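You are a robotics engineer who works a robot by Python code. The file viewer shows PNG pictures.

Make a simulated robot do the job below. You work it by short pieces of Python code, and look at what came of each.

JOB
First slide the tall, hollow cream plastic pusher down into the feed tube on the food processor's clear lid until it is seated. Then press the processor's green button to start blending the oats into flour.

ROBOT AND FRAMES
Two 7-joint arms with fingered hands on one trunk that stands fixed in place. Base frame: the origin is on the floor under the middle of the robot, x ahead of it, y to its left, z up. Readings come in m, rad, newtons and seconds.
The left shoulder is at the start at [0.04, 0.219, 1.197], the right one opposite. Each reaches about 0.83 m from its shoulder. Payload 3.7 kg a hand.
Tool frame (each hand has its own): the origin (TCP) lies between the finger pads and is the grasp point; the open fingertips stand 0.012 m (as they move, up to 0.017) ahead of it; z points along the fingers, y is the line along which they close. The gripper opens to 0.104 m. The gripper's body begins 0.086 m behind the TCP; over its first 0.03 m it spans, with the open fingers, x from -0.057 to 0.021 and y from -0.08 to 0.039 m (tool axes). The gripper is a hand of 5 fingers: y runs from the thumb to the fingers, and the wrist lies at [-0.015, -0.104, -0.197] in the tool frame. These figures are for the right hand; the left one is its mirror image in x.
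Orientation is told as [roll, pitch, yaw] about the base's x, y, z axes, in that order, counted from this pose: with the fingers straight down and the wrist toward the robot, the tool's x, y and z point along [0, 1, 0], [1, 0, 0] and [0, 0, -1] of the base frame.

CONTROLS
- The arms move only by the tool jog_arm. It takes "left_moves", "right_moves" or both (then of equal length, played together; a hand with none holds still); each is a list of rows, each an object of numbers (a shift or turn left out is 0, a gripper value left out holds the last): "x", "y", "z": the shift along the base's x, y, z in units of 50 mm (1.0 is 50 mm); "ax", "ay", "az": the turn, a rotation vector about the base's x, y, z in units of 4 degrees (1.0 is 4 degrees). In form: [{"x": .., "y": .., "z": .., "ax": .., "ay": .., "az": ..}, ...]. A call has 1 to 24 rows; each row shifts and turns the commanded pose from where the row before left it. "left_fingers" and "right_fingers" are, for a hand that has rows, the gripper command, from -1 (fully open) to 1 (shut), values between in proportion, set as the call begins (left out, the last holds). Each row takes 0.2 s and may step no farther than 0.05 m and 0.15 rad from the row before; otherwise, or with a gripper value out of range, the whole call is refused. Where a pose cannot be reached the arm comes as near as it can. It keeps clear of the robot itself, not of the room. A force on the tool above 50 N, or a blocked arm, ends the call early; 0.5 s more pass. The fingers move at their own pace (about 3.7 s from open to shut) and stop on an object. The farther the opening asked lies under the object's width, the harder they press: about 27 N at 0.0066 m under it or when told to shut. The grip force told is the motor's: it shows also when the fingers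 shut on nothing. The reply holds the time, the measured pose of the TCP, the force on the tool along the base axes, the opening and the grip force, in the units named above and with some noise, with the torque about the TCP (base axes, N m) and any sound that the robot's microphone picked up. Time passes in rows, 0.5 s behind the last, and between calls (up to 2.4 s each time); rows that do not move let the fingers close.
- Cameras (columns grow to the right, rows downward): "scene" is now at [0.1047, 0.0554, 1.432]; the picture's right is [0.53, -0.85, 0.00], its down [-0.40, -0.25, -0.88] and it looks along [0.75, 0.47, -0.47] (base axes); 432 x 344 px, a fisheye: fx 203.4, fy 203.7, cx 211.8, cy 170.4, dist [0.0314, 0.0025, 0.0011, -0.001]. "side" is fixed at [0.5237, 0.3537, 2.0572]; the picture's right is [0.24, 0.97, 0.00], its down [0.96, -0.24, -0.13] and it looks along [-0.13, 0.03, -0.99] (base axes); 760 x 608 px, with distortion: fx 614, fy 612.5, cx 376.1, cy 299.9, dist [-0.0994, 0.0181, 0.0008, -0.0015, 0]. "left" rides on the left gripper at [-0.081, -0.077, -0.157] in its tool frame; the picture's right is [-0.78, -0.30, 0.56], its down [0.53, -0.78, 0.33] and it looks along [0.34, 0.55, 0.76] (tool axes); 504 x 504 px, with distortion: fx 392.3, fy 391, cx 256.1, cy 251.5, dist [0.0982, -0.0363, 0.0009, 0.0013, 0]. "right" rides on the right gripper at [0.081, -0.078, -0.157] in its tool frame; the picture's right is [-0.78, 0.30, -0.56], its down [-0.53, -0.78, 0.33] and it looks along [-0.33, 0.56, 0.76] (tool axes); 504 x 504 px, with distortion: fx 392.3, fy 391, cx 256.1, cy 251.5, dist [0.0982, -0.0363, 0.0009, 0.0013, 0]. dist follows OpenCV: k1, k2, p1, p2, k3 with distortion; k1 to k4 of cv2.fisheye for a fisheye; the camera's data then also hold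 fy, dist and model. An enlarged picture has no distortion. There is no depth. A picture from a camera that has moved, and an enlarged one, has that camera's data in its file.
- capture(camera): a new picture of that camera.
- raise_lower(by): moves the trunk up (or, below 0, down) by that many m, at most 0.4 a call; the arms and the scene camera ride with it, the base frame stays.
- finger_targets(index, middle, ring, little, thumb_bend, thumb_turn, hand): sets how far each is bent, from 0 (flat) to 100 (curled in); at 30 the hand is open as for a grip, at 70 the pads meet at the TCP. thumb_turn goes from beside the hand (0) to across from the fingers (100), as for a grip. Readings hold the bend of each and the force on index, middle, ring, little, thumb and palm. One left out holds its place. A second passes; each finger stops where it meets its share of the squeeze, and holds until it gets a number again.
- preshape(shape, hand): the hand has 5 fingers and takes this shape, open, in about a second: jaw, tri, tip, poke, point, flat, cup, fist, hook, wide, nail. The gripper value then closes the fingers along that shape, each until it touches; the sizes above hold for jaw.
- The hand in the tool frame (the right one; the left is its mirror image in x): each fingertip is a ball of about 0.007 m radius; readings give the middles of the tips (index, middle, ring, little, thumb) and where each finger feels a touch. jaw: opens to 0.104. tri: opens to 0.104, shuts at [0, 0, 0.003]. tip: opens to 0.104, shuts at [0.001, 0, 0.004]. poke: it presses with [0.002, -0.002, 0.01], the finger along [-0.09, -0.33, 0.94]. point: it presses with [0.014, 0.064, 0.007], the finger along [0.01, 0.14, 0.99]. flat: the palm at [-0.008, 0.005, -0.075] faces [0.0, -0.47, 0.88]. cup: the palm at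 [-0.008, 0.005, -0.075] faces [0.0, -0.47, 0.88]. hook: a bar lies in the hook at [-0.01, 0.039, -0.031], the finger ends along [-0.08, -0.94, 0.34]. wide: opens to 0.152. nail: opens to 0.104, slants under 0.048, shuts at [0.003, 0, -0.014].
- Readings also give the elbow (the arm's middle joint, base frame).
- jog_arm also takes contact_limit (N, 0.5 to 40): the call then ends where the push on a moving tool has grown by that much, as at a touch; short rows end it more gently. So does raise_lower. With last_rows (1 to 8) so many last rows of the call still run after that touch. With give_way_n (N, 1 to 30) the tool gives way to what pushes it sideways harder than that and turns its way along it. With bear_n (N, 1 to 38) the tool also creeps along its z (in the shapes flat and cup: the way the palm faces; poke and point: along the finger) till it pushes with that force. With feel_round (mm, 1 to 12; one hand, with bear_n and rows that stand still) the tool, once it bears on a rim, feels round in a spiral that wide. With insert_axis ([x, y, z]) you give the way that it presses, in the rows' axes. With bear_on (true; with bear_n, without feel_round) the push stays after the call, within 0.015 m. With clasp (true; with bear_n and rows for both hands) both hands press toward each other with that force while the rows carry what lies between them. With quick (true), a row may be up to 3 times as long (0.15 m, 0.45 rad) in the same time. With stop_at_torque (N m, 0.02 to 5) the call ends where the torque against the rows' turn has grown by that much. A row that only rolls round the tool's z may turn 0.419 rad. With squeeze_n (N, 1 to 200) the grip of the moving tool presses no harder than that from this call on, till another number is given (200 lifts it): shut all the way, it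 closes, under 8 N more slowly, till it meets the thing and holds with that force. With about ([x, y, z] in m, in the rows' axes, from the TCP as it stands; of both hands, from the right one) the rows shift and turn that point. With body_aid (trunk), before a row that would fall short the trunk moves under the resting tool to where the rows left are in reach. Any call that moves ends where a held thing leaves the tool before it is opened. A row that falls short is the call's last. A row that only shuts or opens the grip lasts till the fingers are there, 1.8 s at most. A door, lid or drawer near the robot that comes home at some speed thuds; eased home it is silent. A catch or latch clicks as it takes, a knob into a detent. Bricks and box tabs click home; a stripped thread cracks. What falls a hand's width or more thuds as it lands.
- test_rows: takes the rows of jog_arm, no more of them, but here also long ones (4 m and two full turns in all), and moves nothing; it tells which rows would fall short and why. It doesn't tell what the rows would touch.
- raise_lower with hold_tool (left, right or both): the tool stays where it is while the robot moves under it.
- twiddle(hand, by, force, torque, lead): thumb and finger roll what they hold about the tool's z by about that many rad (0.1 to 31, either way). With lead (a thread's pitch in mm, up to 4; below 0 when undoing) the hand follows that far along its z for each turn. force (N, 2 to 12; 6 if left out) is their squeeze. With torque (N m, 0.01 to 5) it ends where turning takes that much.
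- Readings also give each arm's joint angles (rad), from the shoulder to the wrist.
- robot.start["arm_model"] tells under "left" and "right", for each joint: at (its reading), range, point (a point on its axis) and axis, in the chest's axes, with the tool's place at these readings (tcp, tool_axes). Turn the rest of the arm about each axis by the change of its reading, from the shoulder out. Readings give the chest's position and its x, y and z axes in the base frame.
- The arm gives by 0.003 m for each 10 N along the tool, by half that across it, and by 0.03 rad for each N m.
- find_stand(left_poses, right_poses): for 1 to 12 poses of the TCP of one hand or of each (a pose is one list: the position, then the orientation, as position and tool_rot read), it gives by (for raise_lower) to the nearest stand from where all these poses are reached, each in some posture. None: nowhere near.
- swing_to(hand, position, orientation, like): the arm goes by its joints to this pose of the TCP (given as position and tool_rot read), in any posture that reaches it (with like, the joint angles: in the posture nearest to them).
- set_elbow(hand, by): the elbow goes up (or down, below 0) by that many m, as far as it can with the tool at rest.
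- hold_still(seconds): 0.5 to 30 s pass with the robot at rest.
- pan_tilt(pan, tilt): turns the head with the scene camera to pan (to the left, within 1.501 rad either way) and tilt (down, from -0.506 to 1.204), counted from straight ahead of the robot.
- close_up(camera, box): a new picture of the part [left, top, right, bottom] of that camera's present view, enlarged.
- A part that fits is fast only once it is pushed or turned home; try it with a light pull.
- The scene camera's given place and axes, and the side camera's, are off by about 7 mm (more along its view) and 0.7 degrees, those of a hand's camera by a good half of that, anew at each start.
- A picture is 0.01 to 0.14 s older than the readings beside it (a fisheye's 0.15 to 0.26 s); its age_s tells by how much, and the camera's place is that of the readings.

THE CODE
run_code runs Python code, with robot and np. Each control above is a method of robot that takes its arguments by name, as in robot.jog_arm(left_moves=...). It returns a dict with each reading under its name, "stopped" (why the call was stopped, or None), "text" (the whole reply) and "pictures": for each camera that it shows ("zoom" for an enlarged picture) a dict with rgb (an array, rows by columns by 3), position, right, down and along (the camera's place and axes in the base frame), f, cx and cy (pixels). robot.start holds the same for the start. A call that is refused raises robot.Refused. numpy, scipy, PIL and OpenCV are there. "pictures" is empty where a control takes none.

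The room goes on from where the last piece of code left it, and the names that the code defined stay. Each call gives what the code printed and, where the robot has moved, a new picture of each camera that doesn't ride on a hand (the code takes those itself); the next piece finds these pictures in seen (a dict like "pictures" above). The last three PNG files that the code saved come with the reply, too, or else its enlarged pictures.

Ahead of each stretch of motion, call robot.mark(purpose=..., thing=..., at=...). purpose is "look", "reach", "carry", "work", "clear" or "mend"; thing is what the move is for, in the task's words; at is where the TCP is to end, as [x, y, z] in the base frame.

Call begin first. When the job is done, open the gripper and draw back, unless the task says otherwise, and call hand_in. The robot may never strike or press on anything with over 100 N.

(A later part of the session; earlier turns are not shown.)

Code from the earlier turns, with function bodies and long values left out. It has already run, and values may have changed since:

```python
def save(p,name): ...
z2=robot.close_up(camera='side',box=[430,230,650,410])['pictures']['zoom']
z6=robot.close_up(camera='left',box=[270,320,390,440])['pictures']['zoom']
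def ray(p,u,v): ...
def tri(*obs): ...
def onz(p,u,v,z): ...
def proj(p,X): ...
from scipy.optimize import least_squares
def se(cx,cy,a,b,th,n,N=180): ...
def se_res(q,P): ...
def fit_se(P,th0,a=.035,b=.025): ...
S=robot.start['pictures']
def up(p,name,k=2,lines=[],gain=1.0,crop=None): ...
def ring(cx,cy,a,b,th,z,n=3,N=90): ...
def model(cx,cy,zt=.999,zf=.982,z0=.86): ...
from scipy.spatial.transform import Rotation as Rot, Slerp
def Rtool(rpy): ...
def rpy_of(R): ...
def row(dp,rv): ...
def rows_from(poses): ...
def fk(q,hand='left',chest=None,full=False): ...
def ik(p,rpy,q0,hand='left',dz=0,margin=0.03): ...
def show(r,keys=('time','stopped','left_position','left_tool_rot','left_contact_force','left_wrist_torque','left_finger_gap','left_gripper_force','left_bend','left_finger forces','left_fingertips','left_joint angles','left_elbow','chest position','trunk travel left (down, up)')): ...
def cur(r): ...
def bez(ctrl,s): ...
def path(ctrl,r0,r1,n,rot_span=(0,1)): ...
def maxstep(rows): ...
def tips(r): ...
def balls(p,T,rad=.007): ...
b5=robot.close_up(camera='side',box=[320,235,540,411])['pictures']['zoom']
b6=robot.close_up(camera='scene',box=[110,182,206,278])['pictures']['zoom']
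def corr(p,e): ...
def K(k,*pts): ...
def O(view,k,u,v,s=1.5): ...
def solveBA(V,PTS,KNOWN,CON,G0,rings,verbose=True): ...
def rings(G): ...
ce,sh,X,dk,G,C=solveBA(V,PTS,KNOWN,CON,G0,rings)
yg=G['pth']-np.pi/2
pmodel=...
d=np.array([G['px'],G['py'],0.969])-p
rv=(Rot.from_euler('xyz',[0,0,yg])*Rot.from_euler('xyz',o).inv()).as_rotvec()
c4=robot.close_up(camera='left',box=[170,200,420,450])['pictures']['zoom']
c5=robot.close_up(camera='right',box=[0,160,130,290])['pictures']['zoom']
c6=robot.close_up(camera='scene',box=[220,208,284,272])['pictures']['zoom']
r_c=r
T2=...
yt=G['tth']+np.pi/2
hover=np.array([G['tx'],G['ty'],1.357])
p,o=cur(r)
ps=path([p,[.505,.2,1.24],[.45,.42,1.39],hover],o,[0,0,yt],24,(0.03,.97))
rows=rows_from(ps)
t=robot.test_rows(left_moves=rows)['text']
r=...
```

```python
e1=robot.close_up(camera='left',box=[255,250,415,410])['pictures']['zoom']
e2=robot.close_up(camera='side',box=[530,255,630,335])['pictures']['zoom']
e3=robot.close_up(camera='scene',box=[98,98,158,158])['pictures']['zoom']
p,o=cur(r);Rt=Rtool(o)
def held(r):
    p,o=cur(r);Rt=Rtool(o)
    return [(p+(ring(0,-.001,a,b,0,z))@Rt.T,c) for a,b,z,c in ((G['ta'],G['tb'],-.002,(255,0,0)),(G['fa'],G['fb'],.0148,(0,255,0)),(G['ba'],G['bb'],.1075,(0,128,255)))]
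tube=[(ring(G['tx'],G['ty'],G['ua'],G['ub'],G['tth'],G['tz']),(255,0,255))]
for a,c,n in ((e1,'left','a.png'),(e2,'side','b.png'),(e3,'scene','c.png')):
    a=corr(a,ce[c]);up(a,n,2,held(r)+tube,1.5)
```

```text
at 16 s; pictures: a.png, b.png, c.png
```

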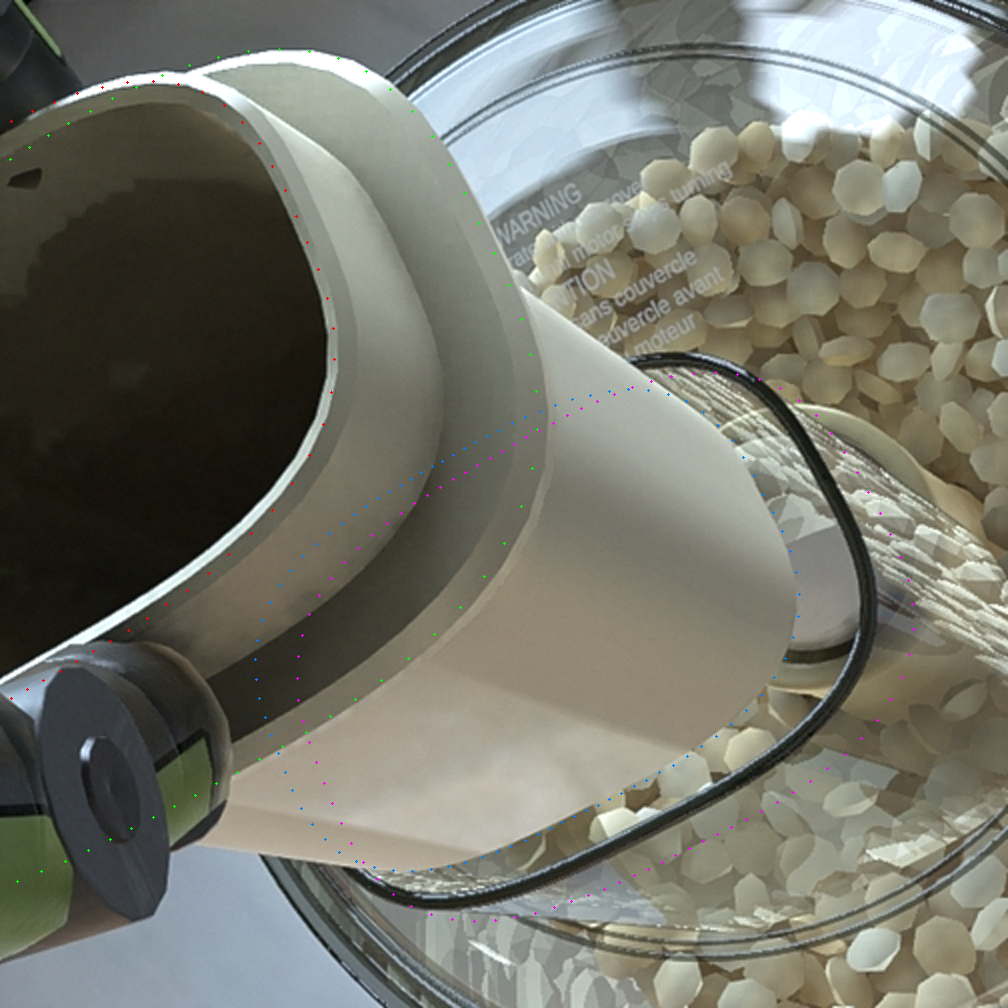

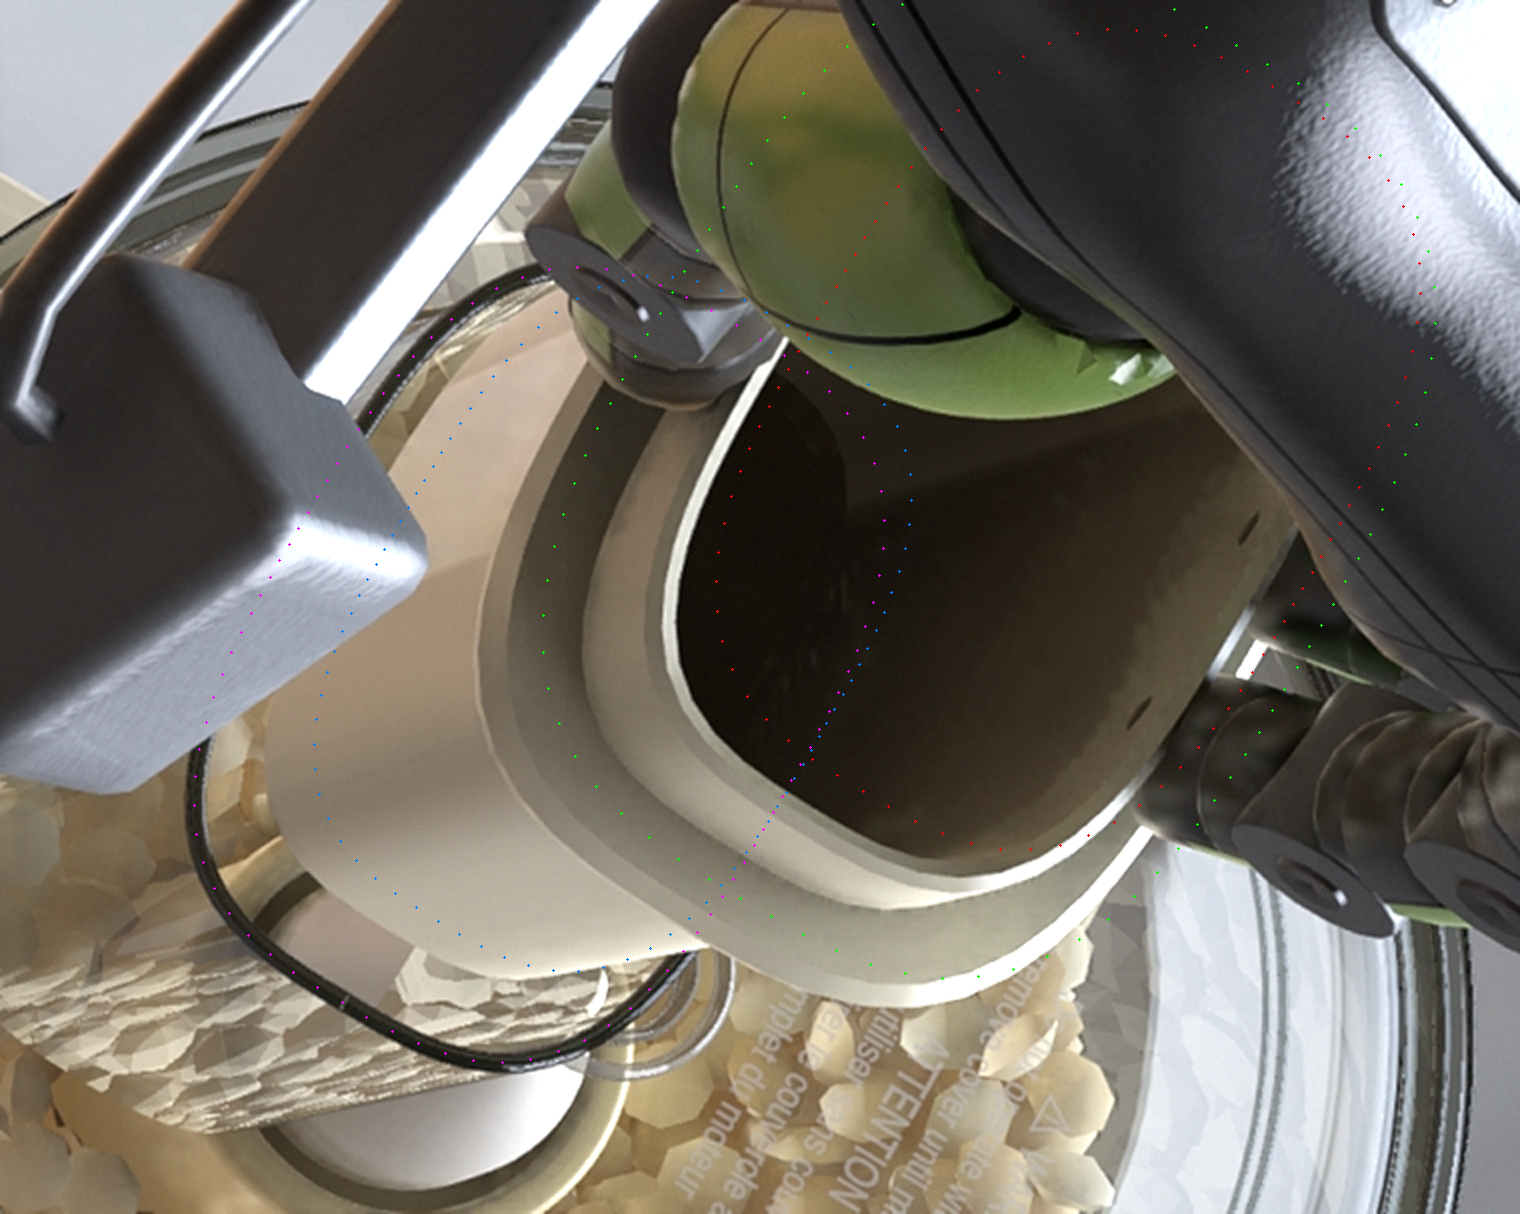

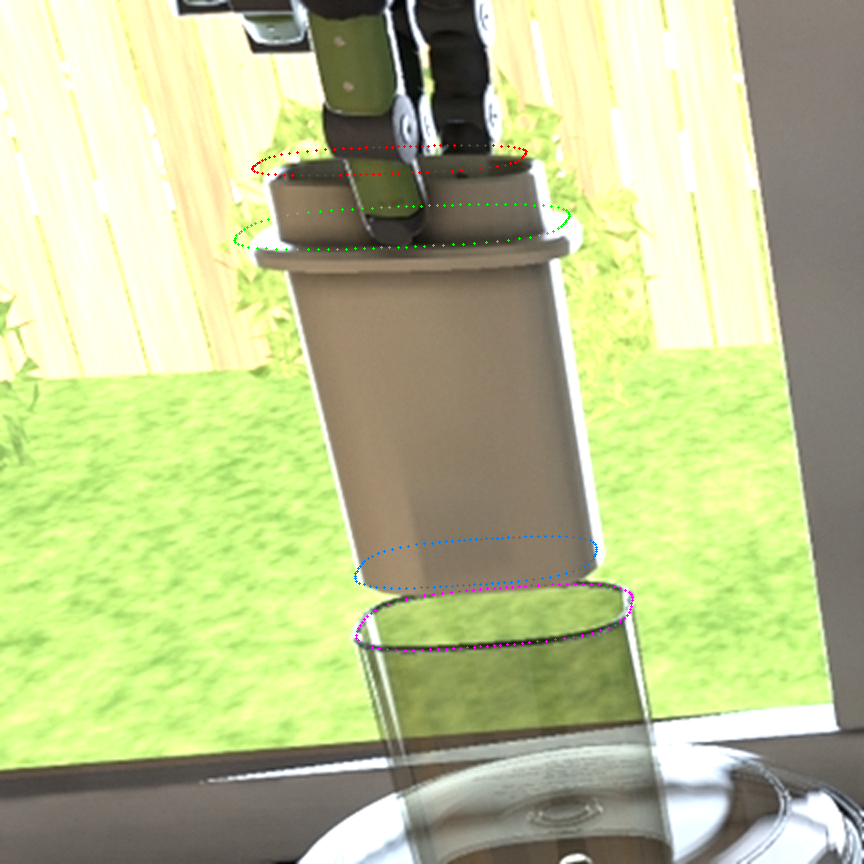

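```python
def polydist(uv,pts):
    a=uv;b=np.roll(uv,-1,0);d=b-a;L2=(d**2).sum(1)
    w=pts[:,None]-a[None];t=np.clip((w*d).sum(2)/L2,0,1);e=w-t[...,None]*d;D=np.linalg.norm(e,axis=2);i=D.argmin(1);k=np.arange(len(pts))
    return D[k,i]*np.sign(d[i,0]*e[k,i,1]-d[i,1]*e[k,i,0])
EC=[('top',0,K(2,(100,85),(160,72),(215,83),(262,112),(297,175),(330,260),(343,340),(338,410),(305,480),(245,540)),3),
('fl',0,K(2,(240,55),(290,50),(350,60),(405,95),(455,165),(505,260),(538,340),(548,420),(537,505),(495,580),(430,650),(350,708),(270,757)),3),
('bot',0,K(2,(725,437),(760,490),(787,550),(796,600),(785,655),(755,702),(700,747),(620,795),(540,835),(470,860),(410,871)),1.5),
('tube',0,K(2,(640,362),(685,357),(735,370),(775,402),(815,460),(850,530),(868,595),(860,655),(825,712),(770,760),(700,802),(620,842),(540,878),(470,899),(420,900),(375,885)),1),
('top',1,K(2,(760,365),(700,455),(665,540),(655,620),(668,700),(710,760),(790,820),(880,872),(960,893),(1030,877),(1090,840),(1140,790),(1200,700)),3),
('fl',1,K(2,(585,370),(530,470),(490,570),(478,660),(490,745),(535,820),(620,890),(720,950),(810,992),(900,1007),(980,992),(1060,940),(1120,870)),2),
('bot',1,K(2,(520,315),(470,355),(420,420),(390,470),(266,720),(268,790),(290,850),(340,900),(410,945),(480,972),(520,978)),1.5),
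('tube',1,K(2,(520,280),(460,315),(400,380),(198,770),(198,850),(230,920),(300,978),(400,1038),(500,1063),(580,1045),(650,995)),1),
('top',2,K(2,(270,180),(290,166),(320,160),(480,153),(525,155),(543,164),(520,171),(470,175),(300,180)),1.5),
('fl',2,K(2,(250,248),(290,256),(400,255),(500,250),(560,243),(582,230)),1.5),
('bot',2,K(2,(362,583),(385,595),(450,593),(520,588),(580,578),(603,560)),1),
('tube',2,K(2,(357,638),(375,608),(420,595),(590,582),(632,597),(615,622),(560,637),(480,645),(400,649)),.7)]
EV=[corr(e1,ce['left']),corr(e2,ce['side']),corr(e3,ce['scene'])]
p,o=cur(r);Rt=Rtool(o)
def mk(x):
    P=p+x[:3];R=Rot.from_rotvec(x[3:6]).as_matrix()@Rt
    RG={n:P+ring(0,0,a,b,0,z,N=200)@R.T for n,a,b,z in (('top',G['ta'],G['tb'],-.002),('fl',G['fa'],G['fb'],.0148),('bot',G['ba']+x[28],G['bb']+x[29],.1073+x[30]))}
    RG['tube']=ring(G['tx']+x[6],G['ty']+x[7],G['ua']+x[31],G['ub']+x[32],G['tth']+x[9],G['tz']+x[8],N=200)
    return P,R,RG,[corr(v,x[10+6*i:16+6*i]) for i,v in enumerate(EV)]
def f(x):
    P,R,RG,CV=mk(x)
    res=[x[:3]/.002,x[6:9]/.004,x[10:28]/np.tile([.002]*3+[.003]*3,3),x[28:]/[.0004,.0004,.001,.0003,.0003]]
    for n,i,pts,s in EC: res.append(polydist(proj(CV[i],RG[n]),np.array(pts))/s)
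    return np.concatenate(res)
s=least_squares(f,np.zeros(33),x_scale=.002,loss='soft_l1',f_scale=2);x=s.x
P,R,RG,CV=mk(x);print('rms',np.sqrt(np.mean(s.fun**2)),x)
bot=RG['bot'].mean(0);tc=RG['tube'].mean(0)
print('bot',bot,'tube',tc,'diff',tc-bot,'axis',R[:,2],'yaw diff',G['tth']+x[9]+np.pi/2-rpy_of(R)[2])
for a,n in zip(CV,('a.png','b.png','c.png')): up(a,n,1 if n=='b.png' else 2,[(L,c) for L,c in zip(RG.values(),[(255,0,0),(0,255,0),(0,128,255),(255,0,255)])],1.3)
```

```text
rms 0.6248137200662364 [ 0.0004 -0.0028 -0.0004  0.0048  0.0161 -0.0055  0.0002  0.0028  0.0016
 -0.0049  0.0014 -0.0007 -0.0012 -0.0029 -0.0003  0.0016  0.0021 -0.0019
  0.0013 -0.0013  0.0014 -0.0006 -0.0009 -0.0008  0.0002  0.0006 -0.0015
  0.0016 -0.0001 -0.0003 -0.0002 -0.     -0.    ]
bot [0.4803 0.634  1.2505] tube [0.4821 0.6366 1.2356] diff [ 0.0019  0.0026 -0.0149] axis [-0.021   0.007  -0.9998] yaw diff 0.003910472139152743
at 16 s; pictures: a.png, b.png, c.png
```

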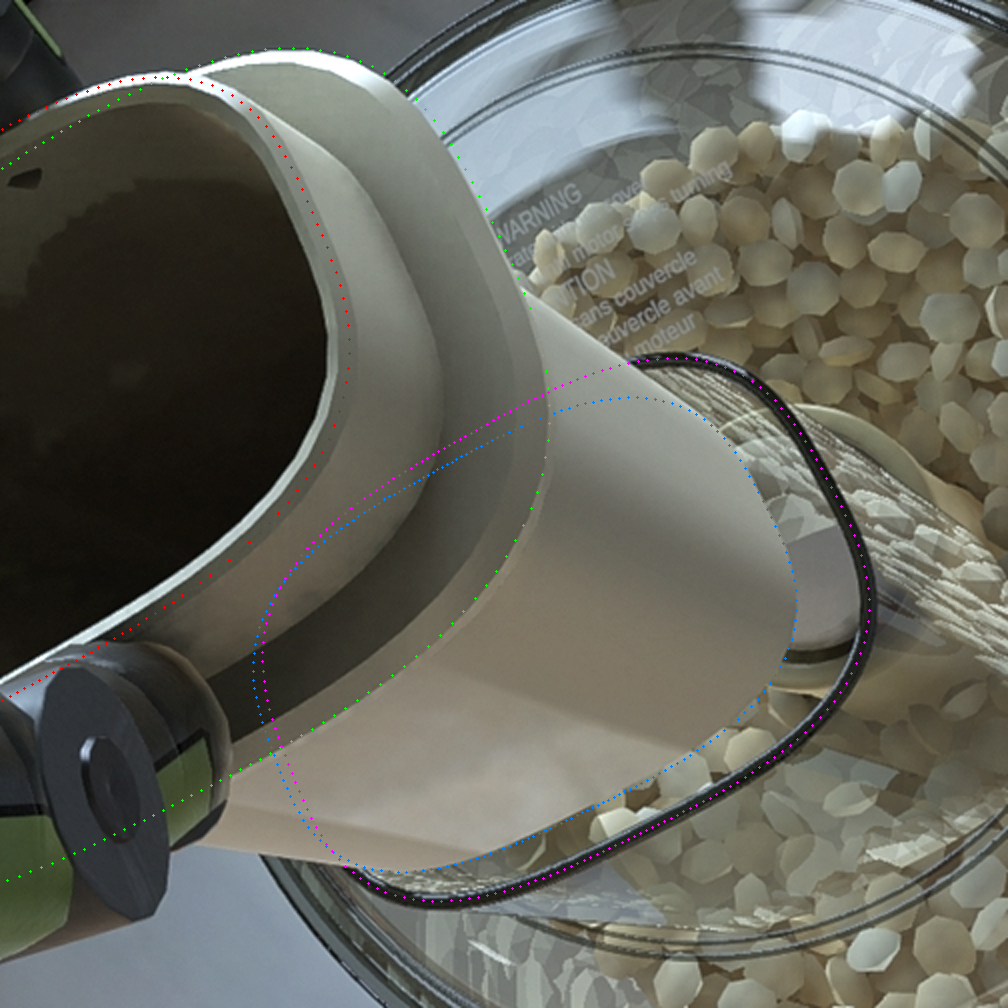

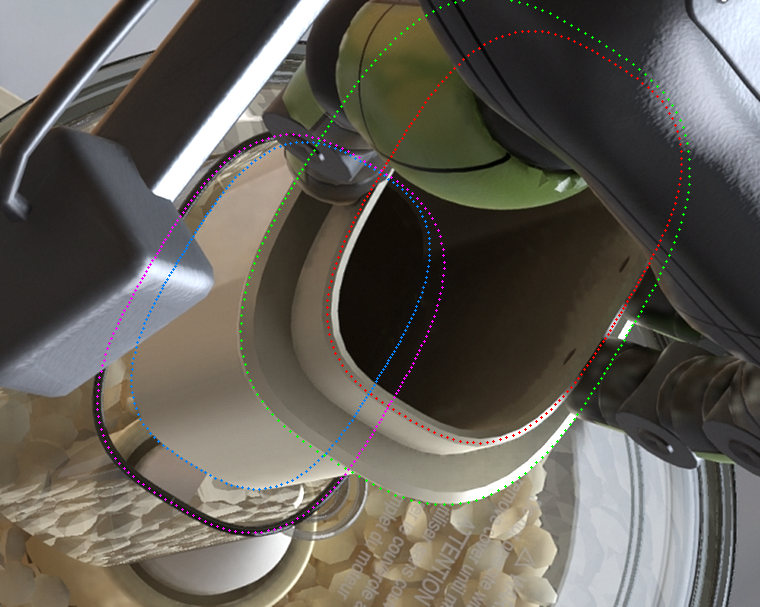

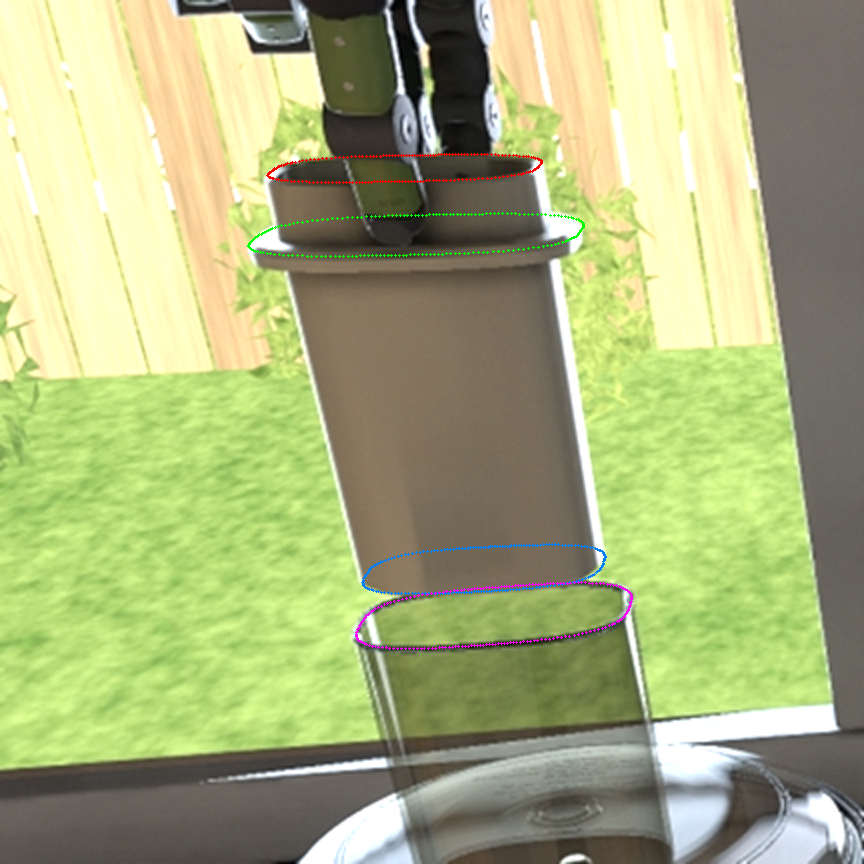

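```python
rv=np.cross(R[:,2],[0,0,-1.]);rv[2]+=0.004
d=tc-P;d[2]=0
robot.mark(purpose='work',thing='cream plastic pusher',at=[float(p[0]+d[0]),float(p[1]+d[1]),1.255])
rows=[row(d/2+[0,0,-.003],rv/2),row(d/2+[0,0,-.004],rv/2)]+[row([0,0,-.005],[0,0,0]) for _ in range(20)]
t=robot.test_rows(left_moves=rows)['text'];print(t)
r=robot.jog_arm(left_moves=rows,contact_limit=4);show(r)
f1=robot.close_up(camera='left',box=[225,220,435,430])['pictures']['zoom']
f2=robot.close_up(camera='side',box=[490,240,650,390])['pictures']['zoom']
f3=robot.close_up(camera='scene',box=[102,118,162,178])['pictures']['zoom']
up(f1,'a.png',2,[],1.3);up(f2,'b.png',1,[],1.3);up(f3,'c.png',2,[],1.2)
```

```text
every row is in reach
left fingertips at the last pose, as now bent (base frame): [[0.506, 0.649, 1.247], [0.493, 0.662, 1.247], [0.46, 0.652, 1.315], [0.45, 0.66, 1.32], [0.462, 0.618, 1.248]]
time 21.1
stopped stopped in row 22 (left hand): the force on the tool changed by as much as was asked; the commanded pose now lies on the row's line, as far along as the tool got
left_position [0.4827, 0.6382, 1.2547]
left_tool_rot [-0.017, -0.006, 0.786]
left_contact_force [-0.3, 0.3, 0.2]
left_wrist_torque [0.02, 0.02, -0.01]
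left_finger_gap 0.0372
left_gripper_force 15.2
left_bend [56.0, 56.0, 100.0, 100.0, 55.0, 100.0]
left_finger forces [7.9, 7.3, 0.1, 0.1, 15.0, 0.0]
left_fingertips [[-0.0084, 0.0253, 0.0042], [0.0095, 0.0255, 0.0038], [0.0253, -0.0034, -0.0656], [0.0372, -0.0066, -0.0707], [-0.0005, -0.0287, 0.0031]]
left_joint angles [-0.323, 2.229, 0.141, 1.065, 1.925, -1.086, 0.539]
left_elbow [0.1185, 0.4674, 1.4144]
chest position [0.0028, 0.0032, 1.2313]
trunk travel left (down, up) [-0.469, 0.002]
* left_touch [[-0.0082, 0.0194, 0.0039], [0.0091, 0.0198, 0.0042], None, None, [0.0, -0.0242, 0.0032]]
* left joints allow a turn about the tool's z of [0.873, -1.222]
* stopped in row 22 (left hand) the force on the tool changed by as much as was asked; the commanded pose now lies on the row's line, as far along as the tool got
at 21 s; pictures: scene, side, a.png, b.png, c.png
```

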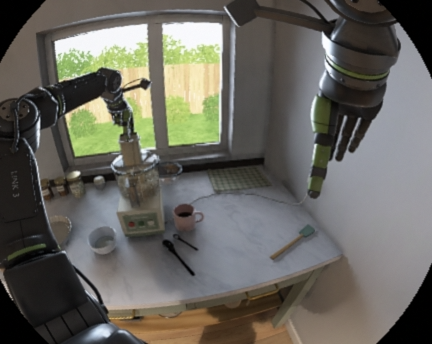

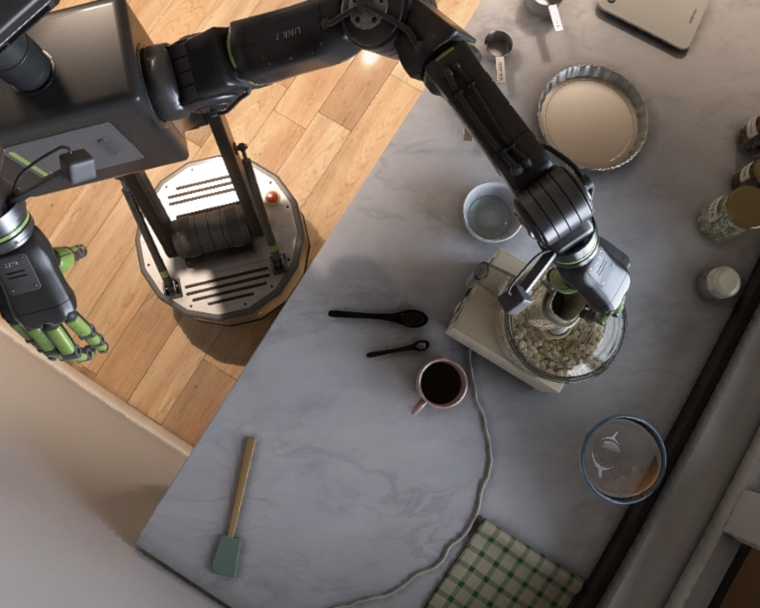

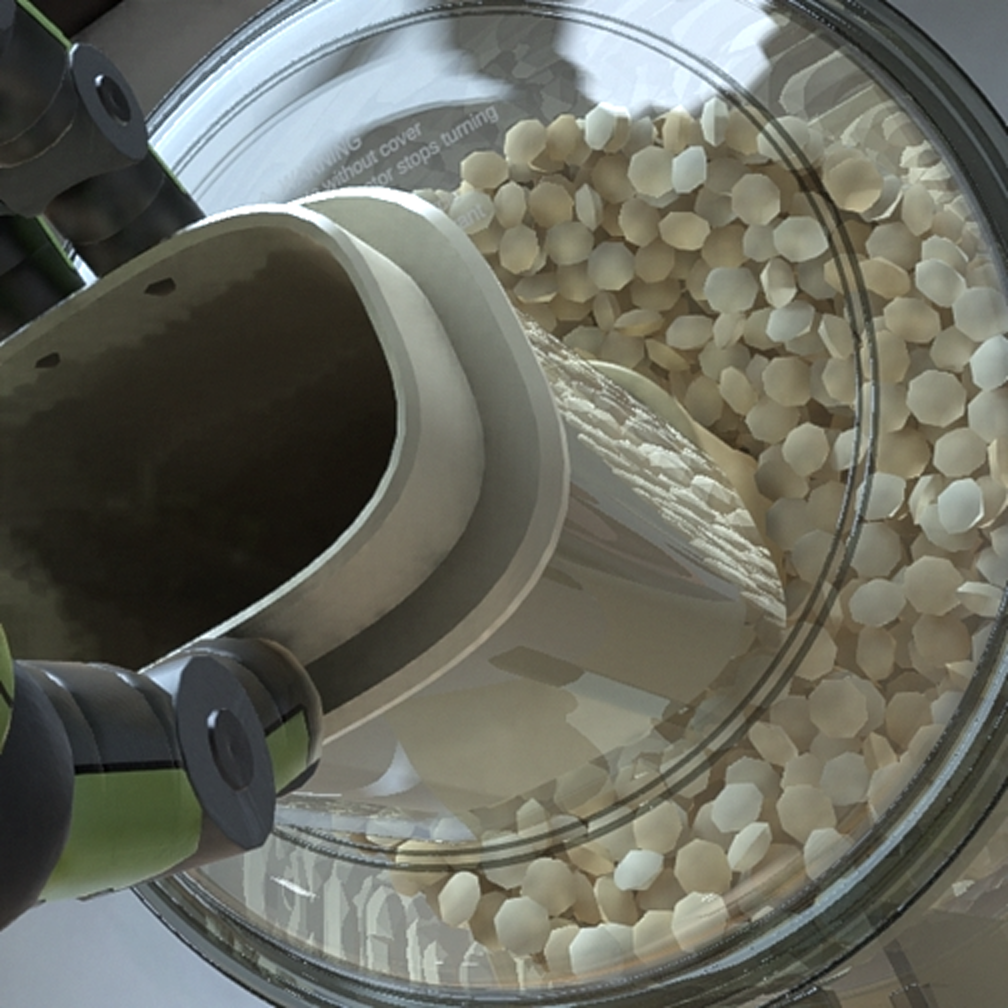

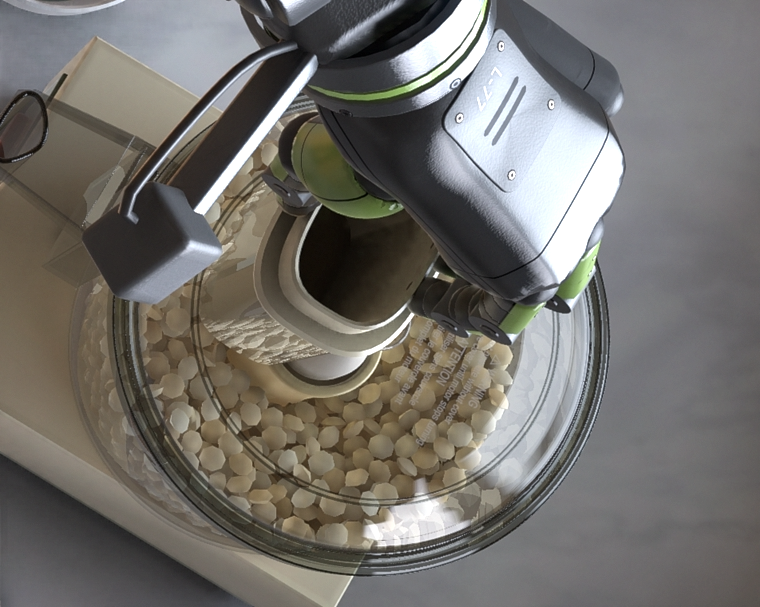

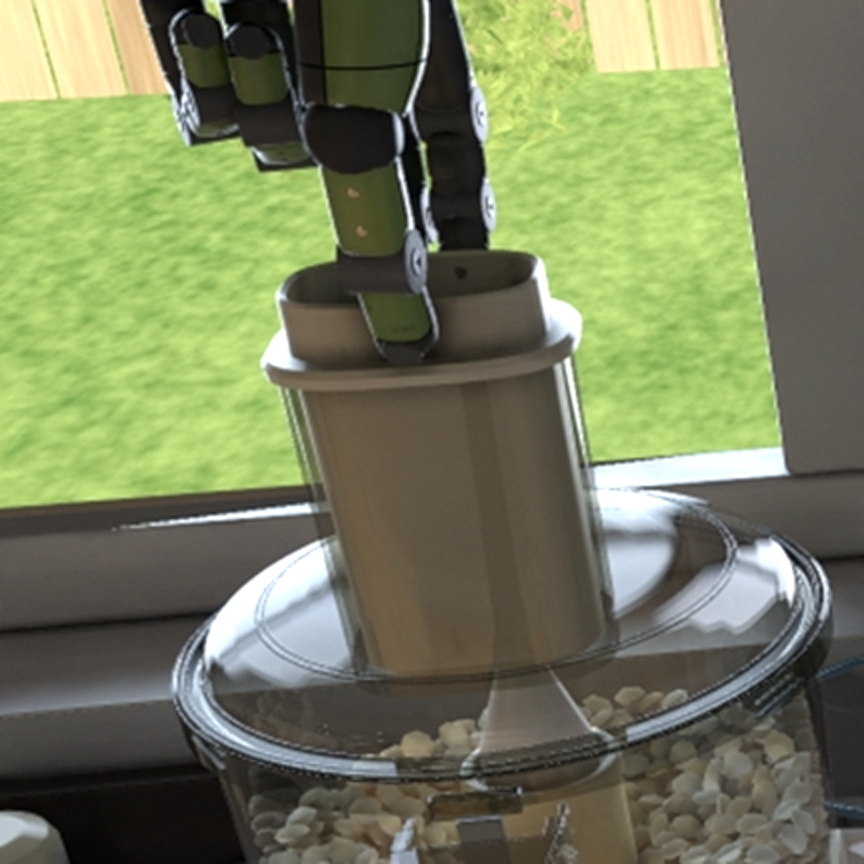

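```python
r_s=r
cs=corr(S['side'],ce['side'])
print('white bowl',onz(cs,494,212,.92),onz(cs,524,212,.92),onz(cs,494,242,.92))
print('handle bottom',tri((corr(b5,ce['side']),1020/2,320/2),(corr(b6,ce['scene']),442/3,215/3),(corr(z6,ce['left']),195,262)))
btn=X['green'].copy();hd=np.radians(44.8);nin=np.array([np.cos(hd),np.sin(hd),0])
ftip=np.array([-.014,.064,.007]);fdir=np.array([-.01,.14,.99]);fdir/=np.linalg.norm(fdir)
def press_R(h,s,rho,fdir=fdir):
    h,s,rho=np.radians([h,s,rho])
    Rb=Rtool([0,-(np.pi/2-s),h]);f=Rb[:,2]
    al=Rot.align_vectors([[0,0,1]],[fdir])[0].as_matrix()
    return Rot.from_rotvec(-f*rho).as_matrix()@Rb@al
box=np.array([[x,y,z] for x in(-.027,.058) for y in(-.052,.041) for z in(-.129,-.012)])
qn=np.array(r['left_joint angles']);p,o=cur(r)
for s_ in (15,25):
  for rho in (-45,30,45,60,75,90):
    Rp=press_R(45,s_,rho);tcp=btn-Rp@ftip;B=tcp+box@Rp.T
    wr=tcp+Rp@[.015,-.104,-.197];cam=tcp+Rp@[-.081,-.077,-.157]
    q,e=ik(tcp,rpy_of(Rp),qn,dz=.036)
    ang=Rot.from_matrix(Rp@Rtool(o).T).magnitude()
    prep=tcp-.04*nin
    ps=[(p,o)]+path([p+[0,0,.05],[.33,.45,1.33],[.33,.43,1.1],prep],o,rpy_of(Rp),18)+[(tcp+.005*nin,rpy_of(Rp))]
    t=robot.test_rows(left_moves=rows_from(ps))['text'].split('\n')[0]
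    print(s_,rho,'minz',B[:,2].min().round(3),'front',((B-btn)@nin).max().round(3),'wr',wr.round(3),'cam',cam.round(3),'ang',round(ang,2),'\n   ',q.round(2),round(e,4),fk(q,chest=r['chest position'],full=True)[2][3],'\n   ',t[:300])
```

```text
white bowl [0.2717 0.6525 0.92  ] [0.2847 0.7091 0.92  ] [0.3284 0.6372 0.92  ]
handle bottom (array([0.4009, 0.5519, 1.0274]), [0.0029, 0.0016, 0.0018])
15 -45 minz 0.865 front -0.013 wr [0.158 0.474 0.924] cam [0.237 0.437 0.862] ang 1.39 
    [-0.6   0.43  0.51  1.77  0.88  0.28 -1.02] 0.0 [-0.1037  0.3607  0.9869] 
    left hand would fall short: row 10, 11, 12, 13, 14, 15, 16 (row 10: joint 4 at its end (1 is at the shoulder); short by 0.017 m and 0.035 rad; another posture of the arm reaches the last pose; with body_aid the robot looks for a place from which the rows are in reach)
15 30 minz 0.822 front -0.024 wr [0.262 0.35  0.872] cam [0.356 0.341 0.924] ang 1.25 
    [-0.03  0.94 -0.73  1.65 -0.96 -1.69  2.61] 0.0 [0.0505 0.4681 1.0337] 
    left hand would fall short: row 10, 11, 12, 13, 14, 15, 16 (row 10: joint 4 at its end (1 is at the shoulder); short by 0.029 m and 0.07 rad; another posture of the arm reaches the last pose; with body_aid the robot looks for a place from which the rows are in reach)
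15 45 minz 0.825 front -0.022 wr [0.289 0.33  0.888] cam [0.371 0.338 0.956] ang 1.37 
    [ 0.02  0.88 -0.69  1.67 -0.88 -1.73  2.74] 0.0 [0.0616 0.4559 1.0201] 
    left hand would fall short: row 10, 11, 12, 13, 14, 15, 16 (row 10: joint 4 at its end (1 is at the shoulder); short by 0.026 m and 0.07 rad; another posture of the arm reaches the last pose; with body_aid the robot looks for a place from which the rows are in reach)
15 60 minz 0.837 front -0.021 wr [0.312 0.315 0.911] cam [0.381 0.341 0.99 ] ang 1.51 
    [-0.13  0.24  0.08  1.7   1.82  1.17 -0.61] 0.0 [0.0216 0.2956 0.9239] 
    left hand would fall short: row 10, 11, 12, 13, 14, 15, 16 (row 10: joint 4 at its end (1 is at the shoulder); short by 0.021 m and 0.052 rad; another posture of the arm reaches the last pose; with body_aid the robot looks for a place from which the rows are in reach)
15 75 minz 0.856 front -0.019 wr [0.332 0.306 0.941] cam [0.384 0.351 1.024] ang 1.68 
    [-0.07  0.25  0.05  1.75  1.98  1.29 -0.52] 0.0 [0.0412 0.2983 0.9239] 
    left hand would fall short: row 10, 11, 12, 13, 14, 15 (row 10: joint 4 at its end (1 is at the shoulder); short by 0.014 m and 0.035 rad; another posture of the arm reaches the last pose; with body_aid the robot looks for a place from which the rows are in reach)
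15 90 minz 0.878 front -0.018 wr [0.347 0.304 0.974] cam [0.38  0.367 1.055] ang 1.86 
    [-0.01  0.29  0.02  1.8   2.15  1.42 -0.4 ] 0.0 [0.0589 0.3114 0.9281] 
    left hand would fall short: row 10, 11, 12, 13, 14 (row 10: joint 4 at its end (1 is at the shoulder); short by 0.005 m and 0.017 rad; another posture of the arm reaches the last pose; with body_aid the robot looks for a place from which the rows are in reach)
25 -45 minz 0.876 front -0.005 wr [0.158 0.475 0.966] cam [0.229 0.429 0.9  ] ang 1.25 
    [-1.12  1.2   0.28  1.9  -1.16 -0.93  1.77] 0.0 [-0.0492  0.5173  1.1669] 
    left hand would fall short: row 11, 12, 13, 14, 15 (row 11: joint 4 at its end (1 is at the shoulder); short by 0.042 m and 0.087 rad; another posture of the arm reaches the last pose; with body_aid the robot looks for a place from which the rows are in reach)
25 30 minz 0.836 front -0.024 wr [0.257 0.344 0.917] cam [0.356 0.341 0.958] ang 1.1 
    [-0.14  0.98 -0.57  1.84 -0.82 -1.62  2.45] 0.0 [0.0323 0.4779 1.0467] 
    left hand would fall short: row 10, 11, 12, 13, 14, 15, 16 (row 10: joint 4 at its end (1 is at the shoulder); short by 0.012 m and 0.017 rad; another posture of the arm reaches the last pose; with body_aid the robot looks for a place from which the rows are in reach)
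25 45 minz 0.839 front -0.022 wr [0.285 0.326 0.932] cam [0.375 0.342 0.988] ang 1.23 
    [-0.06  0.91 -0.55  1.84 -0.73 -1.69  2.56] 0.0 [0.0469 0.4641 1.0286] 
    left hand would fall short: row 10, 11, 12, 13, 14, 15, 16 (row 10: joint 4 at its end (1 is at the shoulder); short by 0.009 m and 0.017 rad; another posture of the arm reaches the last pose; with body_aid the robot looks for a place from which the rows are in reach)
25 60 minz 0.85 front -0.019 wr [0.311 0.314 0.954] cam [0.388 0.349 1.019] ang 1.4 
    [-0.13  0.46 -0.07  1.85  2.19  1.43 -0.77] 0.0 [0.0232 0.3593 0.947 ] 
    left hand would fall short: row 11, 12, 13, 14, 15 (row 11: joint 4 at its end (1 is at the shoulder); short by 0.044 m and 0.105 rad; another posture of the arm reaches the last pose; with body_aid the robot looks for a place from which the rows are in reach)
25 75 minz 0.868 front -0.017 wr [0.335 0.308 0.981] cam [0.395 0.363 1.051] ang 1.58 
    [-0.04  0.47 -0.09  1.86  2.31  1.55 -0.63] 0.0 [0.0496 0.3605 0.947 ] 
    left hand would fall short: row 11, 12, 13, 14 (row 11: joint 4 at its end (1 is at the shoulder); short by 0.032 m and 0.087 rad; another posture of the arm reaches the last pose; with body_aid the robot looks for a place from which the rows are in reach)
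25 90 minz 0.886 front -0.014 wr [0.353 0.311 1.013] cam [0.395 0.383 1.081] ang 1.78 
    [-0.98  2.54 -0.66  2.04  2.83  0.95  1.96] 0.2025 [0.261  0.4107 1.3601] 
    left hand would fall short: row 11, 12, 13 (row 11: joint 4 at its end (1 is at the shoulder); short by 0.021 m and 0.07 rad; another posture of the arm reaches the last pose; with body_aid the robot looks for a place from which the rows are in reach)
at 21 s; pictures: scene, side
```

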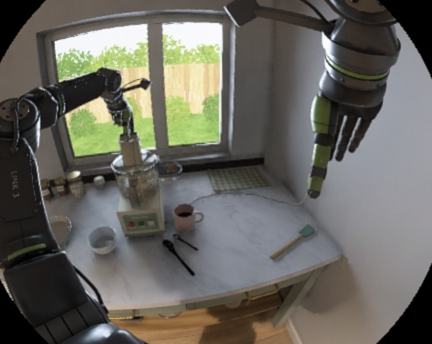

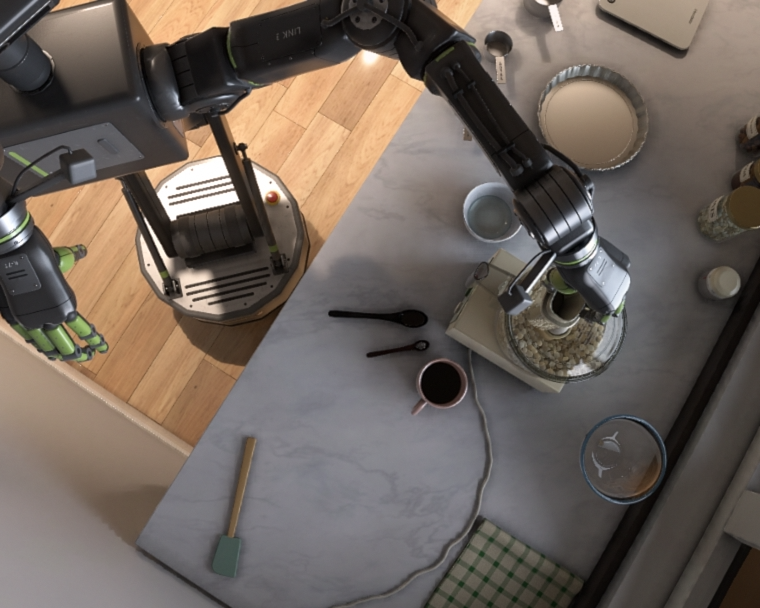

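```python
side=np.array([-nin[1],nin[0],0])
bowlc=onz(corr(z2,ce['side']),462,306,1.145);print('bowl centre',bowlc,np.linalg.norm(onz(corr(z2,ce['side']),669,306,1.145)-bowlc))
def dcyl(P,c,rad,z0,z1):
    a=np.hypot(P[:,0]-c[0],P[:,1]-c[1])-rad;b=np.maximum(z0-P[:,2],P[:,2]-z1)
    return np.hypot(np.maximum(a,0),np.maximum(b,0))+np.minimum(np.maximum(a,b),0)
def dbox(P,lo_,hi_):
    L=np.c_[(P-btn)@nin,(P-btn)@side,P[:,2]];q=np.maximum(np.array(lo_)-L,L-np.array(hi_))
    return np.linalg.norm(np.maximum(q,0),axis=1)+np.minimum(q.max(1),0)
OB=dict(table=lambda P:P[:,2]-.862,bowl=lambda P:dcyl(P,bowlc,.1,1.0,1.165),tube=lambda P:dcyl(P,[.482,.636],.041,1.1,1.258),
  handle=lambda P:dbox(P,[-.022,-.02,1.025],[.06,.02,1.125]),base=lambda P:dbox(P,[.006,-.087,.86],[.25,.087,1.012]),
  mug=lambda P:dcyl(P,[.562,.475],.047,.86,.94),wb=lambda P:dcyl(P,[.272,.652],.06,.86,.925),spoon=lambda P:np.min([dcyl(P,c,rr,.86,.88) for c,rr in(([.431,.457],.03),([.415,.41],.02),([.405,.375],.02),([.395,.34],.02),([.385,.31],.02))],0))
g=[[x,y,z,0] for x in np.linspace(-.027,.058,4) for y in np.linspace(-.052,.041,4) for z in np.linspace(-.129,-.012,4)]
HP=np.array(g+[[-.014,.063,0,.007],[-.014,.06,-.03,.01],[.015,-.104,-.197,.06],[-.081,-.077,-.157,.03]])
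def clear(ps):
    out={}
    for k,fn in OB.items():
        m=[(fn(pp+HP[:,:3]@Rtool(oo).T)-HP[:,3]).min() for pp,oo in ps];out[k]=(round(float(min(m)),3),int(np.argmin(m)))
    return out
p,o=cur(r)
mid=np.array([.46,.55,1.30])
for h,s_,rho in ((30,22,90),(25,22,90),(30,22,100),(35,20,100),(30,15,100)):
    Rp=press_R(h,s_,rho);tcp=btn-Rp@ftip;prep=tcp-.04*nin
    omid=Slerp([0,1],Rot.from_euler('xyz',[o,rpy_of(Rp)]))(.08).as_euler('xyz')
    ps=path([mid,[.47,.42,1.27],[.43,.41,1.02],prep],omid,rpy_of(Rp),20)
    t=robot.test_rows(left_moves=rows_from([(p,o),(p+[0,0,.04],o)]+ps+[(tcp+.008*nin,rpy_of(Rp))]))['text'].split('\n')[0]
    B=tcp+box@Rp.T
    print(h,s_,rho,'tcp',tcp,'front',((B-btn)@nin).max().round(3),'dev',np.degrees(np.arccos((Rp@fdir)@nin)).round(),maxstep(rows_from(ps)),'\n  ',clear(ps),'\n  ',t[:200])
```

```text
bowl centre [0.5101 0.656  1.145 ] 0.0937014571475892
30 22 90 tcp [0.4224 0.4967 0.9348] front -0.02 dev 26.0 (np.float64(0.029668457305324632), np.float64(0.10436257616509431)) 
   {'table': (0.022, 20), 'bowl': (0.055, 9), 'tube': (0.042, 0), 'handle': (0.021, 15), 'base': (0.038, 15), 'mug': (0.115, 20), 'wb': (0.091, 20), 'spoon': (0.014, 20)} 
   left hand would fall short: row 16, 17, 18, 19, 20, 21, 22, 23 (row 16: joint 1, 7 at its end (1 is at the shoulder); short by 0.028 m and 0.105 rad; another posture of the arm reaches the last pose; 
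25 22 90 tcp [0.4168 0.4957 0.9348] front -0.021 dev 29.0 (np.float64(0.0297565396502307), np.float64(0.10077081042493062)) 
   {'table': (0.022, 20), 'bowl': (0.055, 9), 'tube': (0.042, 0), 'handle': (0.021, 15), 'base': (0.037, 15), 'mug': (0.123, 16), 'wb': (0.088, 20), 'spoon': (0.024, 20)} 
   left hand would fall short: row 16, 17, 18, 19, 20, 21, 22, 23 (row 16: joint 1, 7 at its end (1 is at the shoulder); short by 0.018 m and 0.07 rad; another posture of the arm reaches the last pose; w
30 22 100 tcp [0.4267 0.4975 0.945 ] front -0.018 dev 26.0 (np.float64(0.028952915525120866), np.float64(0.11274201846308311)) 
   {'table': (0.026, 20), 'bowl': (0.053, 9), 'tube': (0.041, 0), 'handle': (0.02, 15), 'base': (0.039, 15), 'mug': (0.115, 20), 'wb': (0.091, 20), 'spoon': (0.027, 20)} 
   left hand would fall short: row 15, 16, 17, 18, 19, 20, 21, 22, 23 (row 15: joint 1, 7 at its end (1 is at the shoulder); short by 0.01 m and 0.035 rad; another posture of the arm reaches the last pos
35 20 100 tcp [0.4321 0.4993 0.9445] front -0.018 dev 22.0 (np.float64(0.02892916173177264), np.float64(0.11763999913443389)) 
   {'table': (0.024, 20), 'bowl': (0.053, 9), 'tube': (0.042, 0), 'handle': (0.02, 15), 'base': (0.041, 15), 'mug': (0.107, 20), 'wb': (0.094, 20), 'spoon': (0.021, 20)} 
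   left hand would fall short: row 15, 16, 17, 18, 19, 20, 21, 22, 23 (row 15: joint 1, 7 at its end (1 is at the shoulder); short by 0.022 m and 0.087 rad; another posture of the arm reaches the last po
30 15 100 tcp [0.4265 0.4974 0.9431] front -0.021 dev 21.0 (np.float64(0.029080544802424148), np.float64(0.11665234589185759)) 
   {'table': (0.021, 20), 'bowl': (0.054, 9), 'tube': (0.042, 0), 'handle': (0.02, 15), 'base': (0.04, 15), 'mug': (0.118, 20), 'wb': (0.09, 20), 'spoon': (0.021, 20)} 
   left hand would fall short: row 15, 16, 17, 18, 19, 20, 21, 22, 23 (row 15: joint 1, 7 at its end (1 is at the shoulder); short by 0.018 m and 0.07 rad; another posture of the arm reaches the last pos
at 21 s; pictures: scene, side
```

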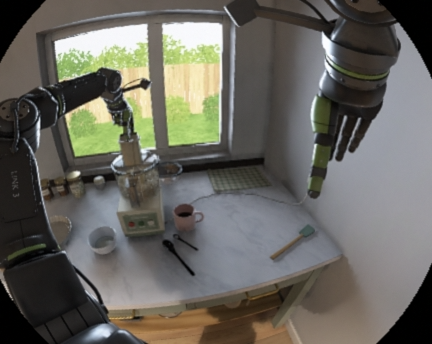

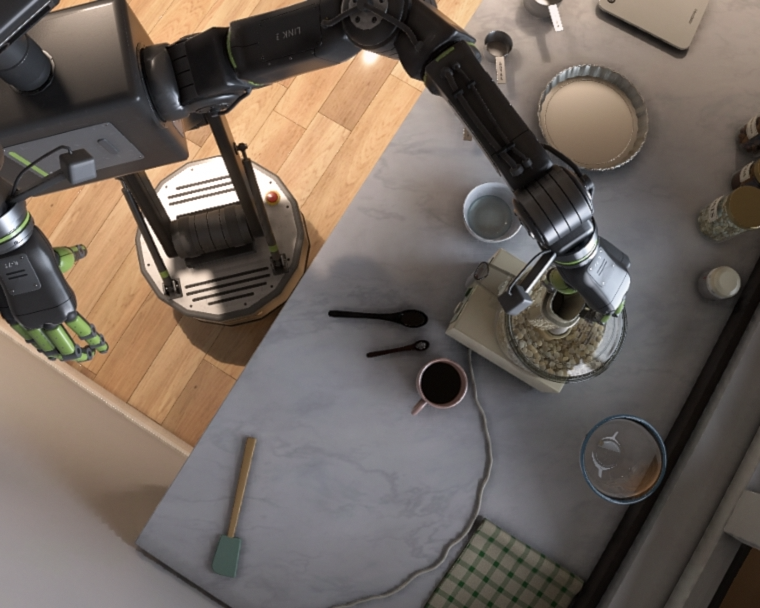

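```python
ch=np.array(r['chest position'])
Rp=press_R(30,22,100);tcp=btn-Rp@ftip;prep=tcp-.045*nin+[0,0,.015]
qf,e=ik(prep,rpy_of(Rp),np.array([-.05,.35,0,1.9,2.2,1.3,-.4]),dz=.036);print(qf,e,fk(qf,chest=ch,full=True)[2][3])
for mid in ([.44,.55,1.30],[.42,.48,1.30]):
    qm,e=ik(np.array(mid),o,qn,dz=.036);print(qm,e)
    ps=[]
    for t in np.linspace(0,1,21):
        P_,R_=fk(qm+(qf-qm)*t,chest=ch);ps.append((P_,rpy_of(R_)))
    print(np.array([np.r_[a,b] for a,b in ps])[::2]);print(clear(ps),maxstep(rows_from(ps)))
    print(robot.test_rows(left_moves=rows_from([(p,o),(p+[0,0,.04],o)]+ps+[(tcp+.008*nin,rpy_of(Rp))]))['text'].split('\n')[0])
```

```text
[-0.2344  0.3535  0.1138  2.2192  2.5129  1.4384 -0.5749] 3.890933002038131e-06 [-0.008   0.3317  0.9386]
[-0.0255  2.3224  0.0488  1.4179  1.8884 -1.1848  0.7728] 5.100550666774423e-06
[[ 0.4419  0.5503  1.2991 -0.017  -0.006   0.786 ]
 [ 0.4855  0.5194  1.2351 -0.2368 -0.0248  0.5392]
 [ 0.5187  0.4794  1.1934 -0.4727 -0.1396  0.3871]
 [ 0.5414  0.4432  1.1734 -0.7133 -0.304   0.3645]
 [ 0.5537  0.4213  1.1683 -0.9744 -0.455   0.4879]
 [ 0.5557  0.4185  1.1675 -1.2555 -0.5272  0.7418]
 [ 0.5468  0.4334  1.1593 -1.4958 -0.4821  1.0537]
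 [ 0.5262  0.4577  1.1345 -1.6184 -0.3374  1.3431]
 [ 0.4937  0.4795  1.0896 -1.5999 -0.1438  1.5899]
 [ 0.4498  0.4856  1.028  -1.4527  0.0511  1.8125]
 [ 0.3967  0.4661  0.9591 -1.1963  0.2141  2.0277]]
{'table': (0.04, 20), 'bowl': (0.01, 11), 'tube': (0.004, 2), 'handle': (-0.014, 18), 'base': (-0.002, 17), 'mug': (0.082, 17), 'wb': (0.098, 20), 'spoon': (0.039, 20)} (np.float64(0.04613522590612762), np.float64(0.17806764178098033))
every row is in reach
[ 0.081   2.4061  0.0419  1.662   1.8994 -1.1972  0.9723] 6.998440154566203e-06
[[ 0.4219  0.4803  1.2991 -0.017  -0.006   0.786 ]
 [ 0.4652  0.4412  1.2448 -0.2571  0.0097  0.5013]
 [ 0.4974  0.3974  1.2147 -0.5176 -0.0965  0.312 ]
 [ 0.5199  0.3629  1.2063 -0.7762 -0.2719  0.2646]
 [ 0.534   0.3481  1.2109 -1.0511 -0.4412  0.381 ]
 [ 0.54    0.3572  1.2157 -1.3485 -0.5264  0.6474]
 [ 0.5369  0.3871  1.2077 -1.6014 -0.481   0.9819]
 [ 0.5225  0.4274  1.1771 -1.7199 -0.3268  1.2908]
 [ 0.4946  0.4636  1.1209 -1.6795 -0.1255  1.5546]
 [ 0.4523  0.4804  1.0441 -1.4966  0.0671  1.7953]
 [ 0.3967  0.4661  0.9591 -1.1963  0.2141  2.0277]]
{'table': (0.04, 20), 'bowl': (0.019, 17), 'tube': (0.051, 17), 'handle': (-0.009, 18), 'base': (0.015, 17), 'mug': (0.09, 18), 'wb': (0.098, 20), 'spoon': (0.039, 20)} (np.float64(0.05288382054808971), np.float64(0.19354527623361367))
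every row is in reach
at 21 s; pictures: scene, side
```

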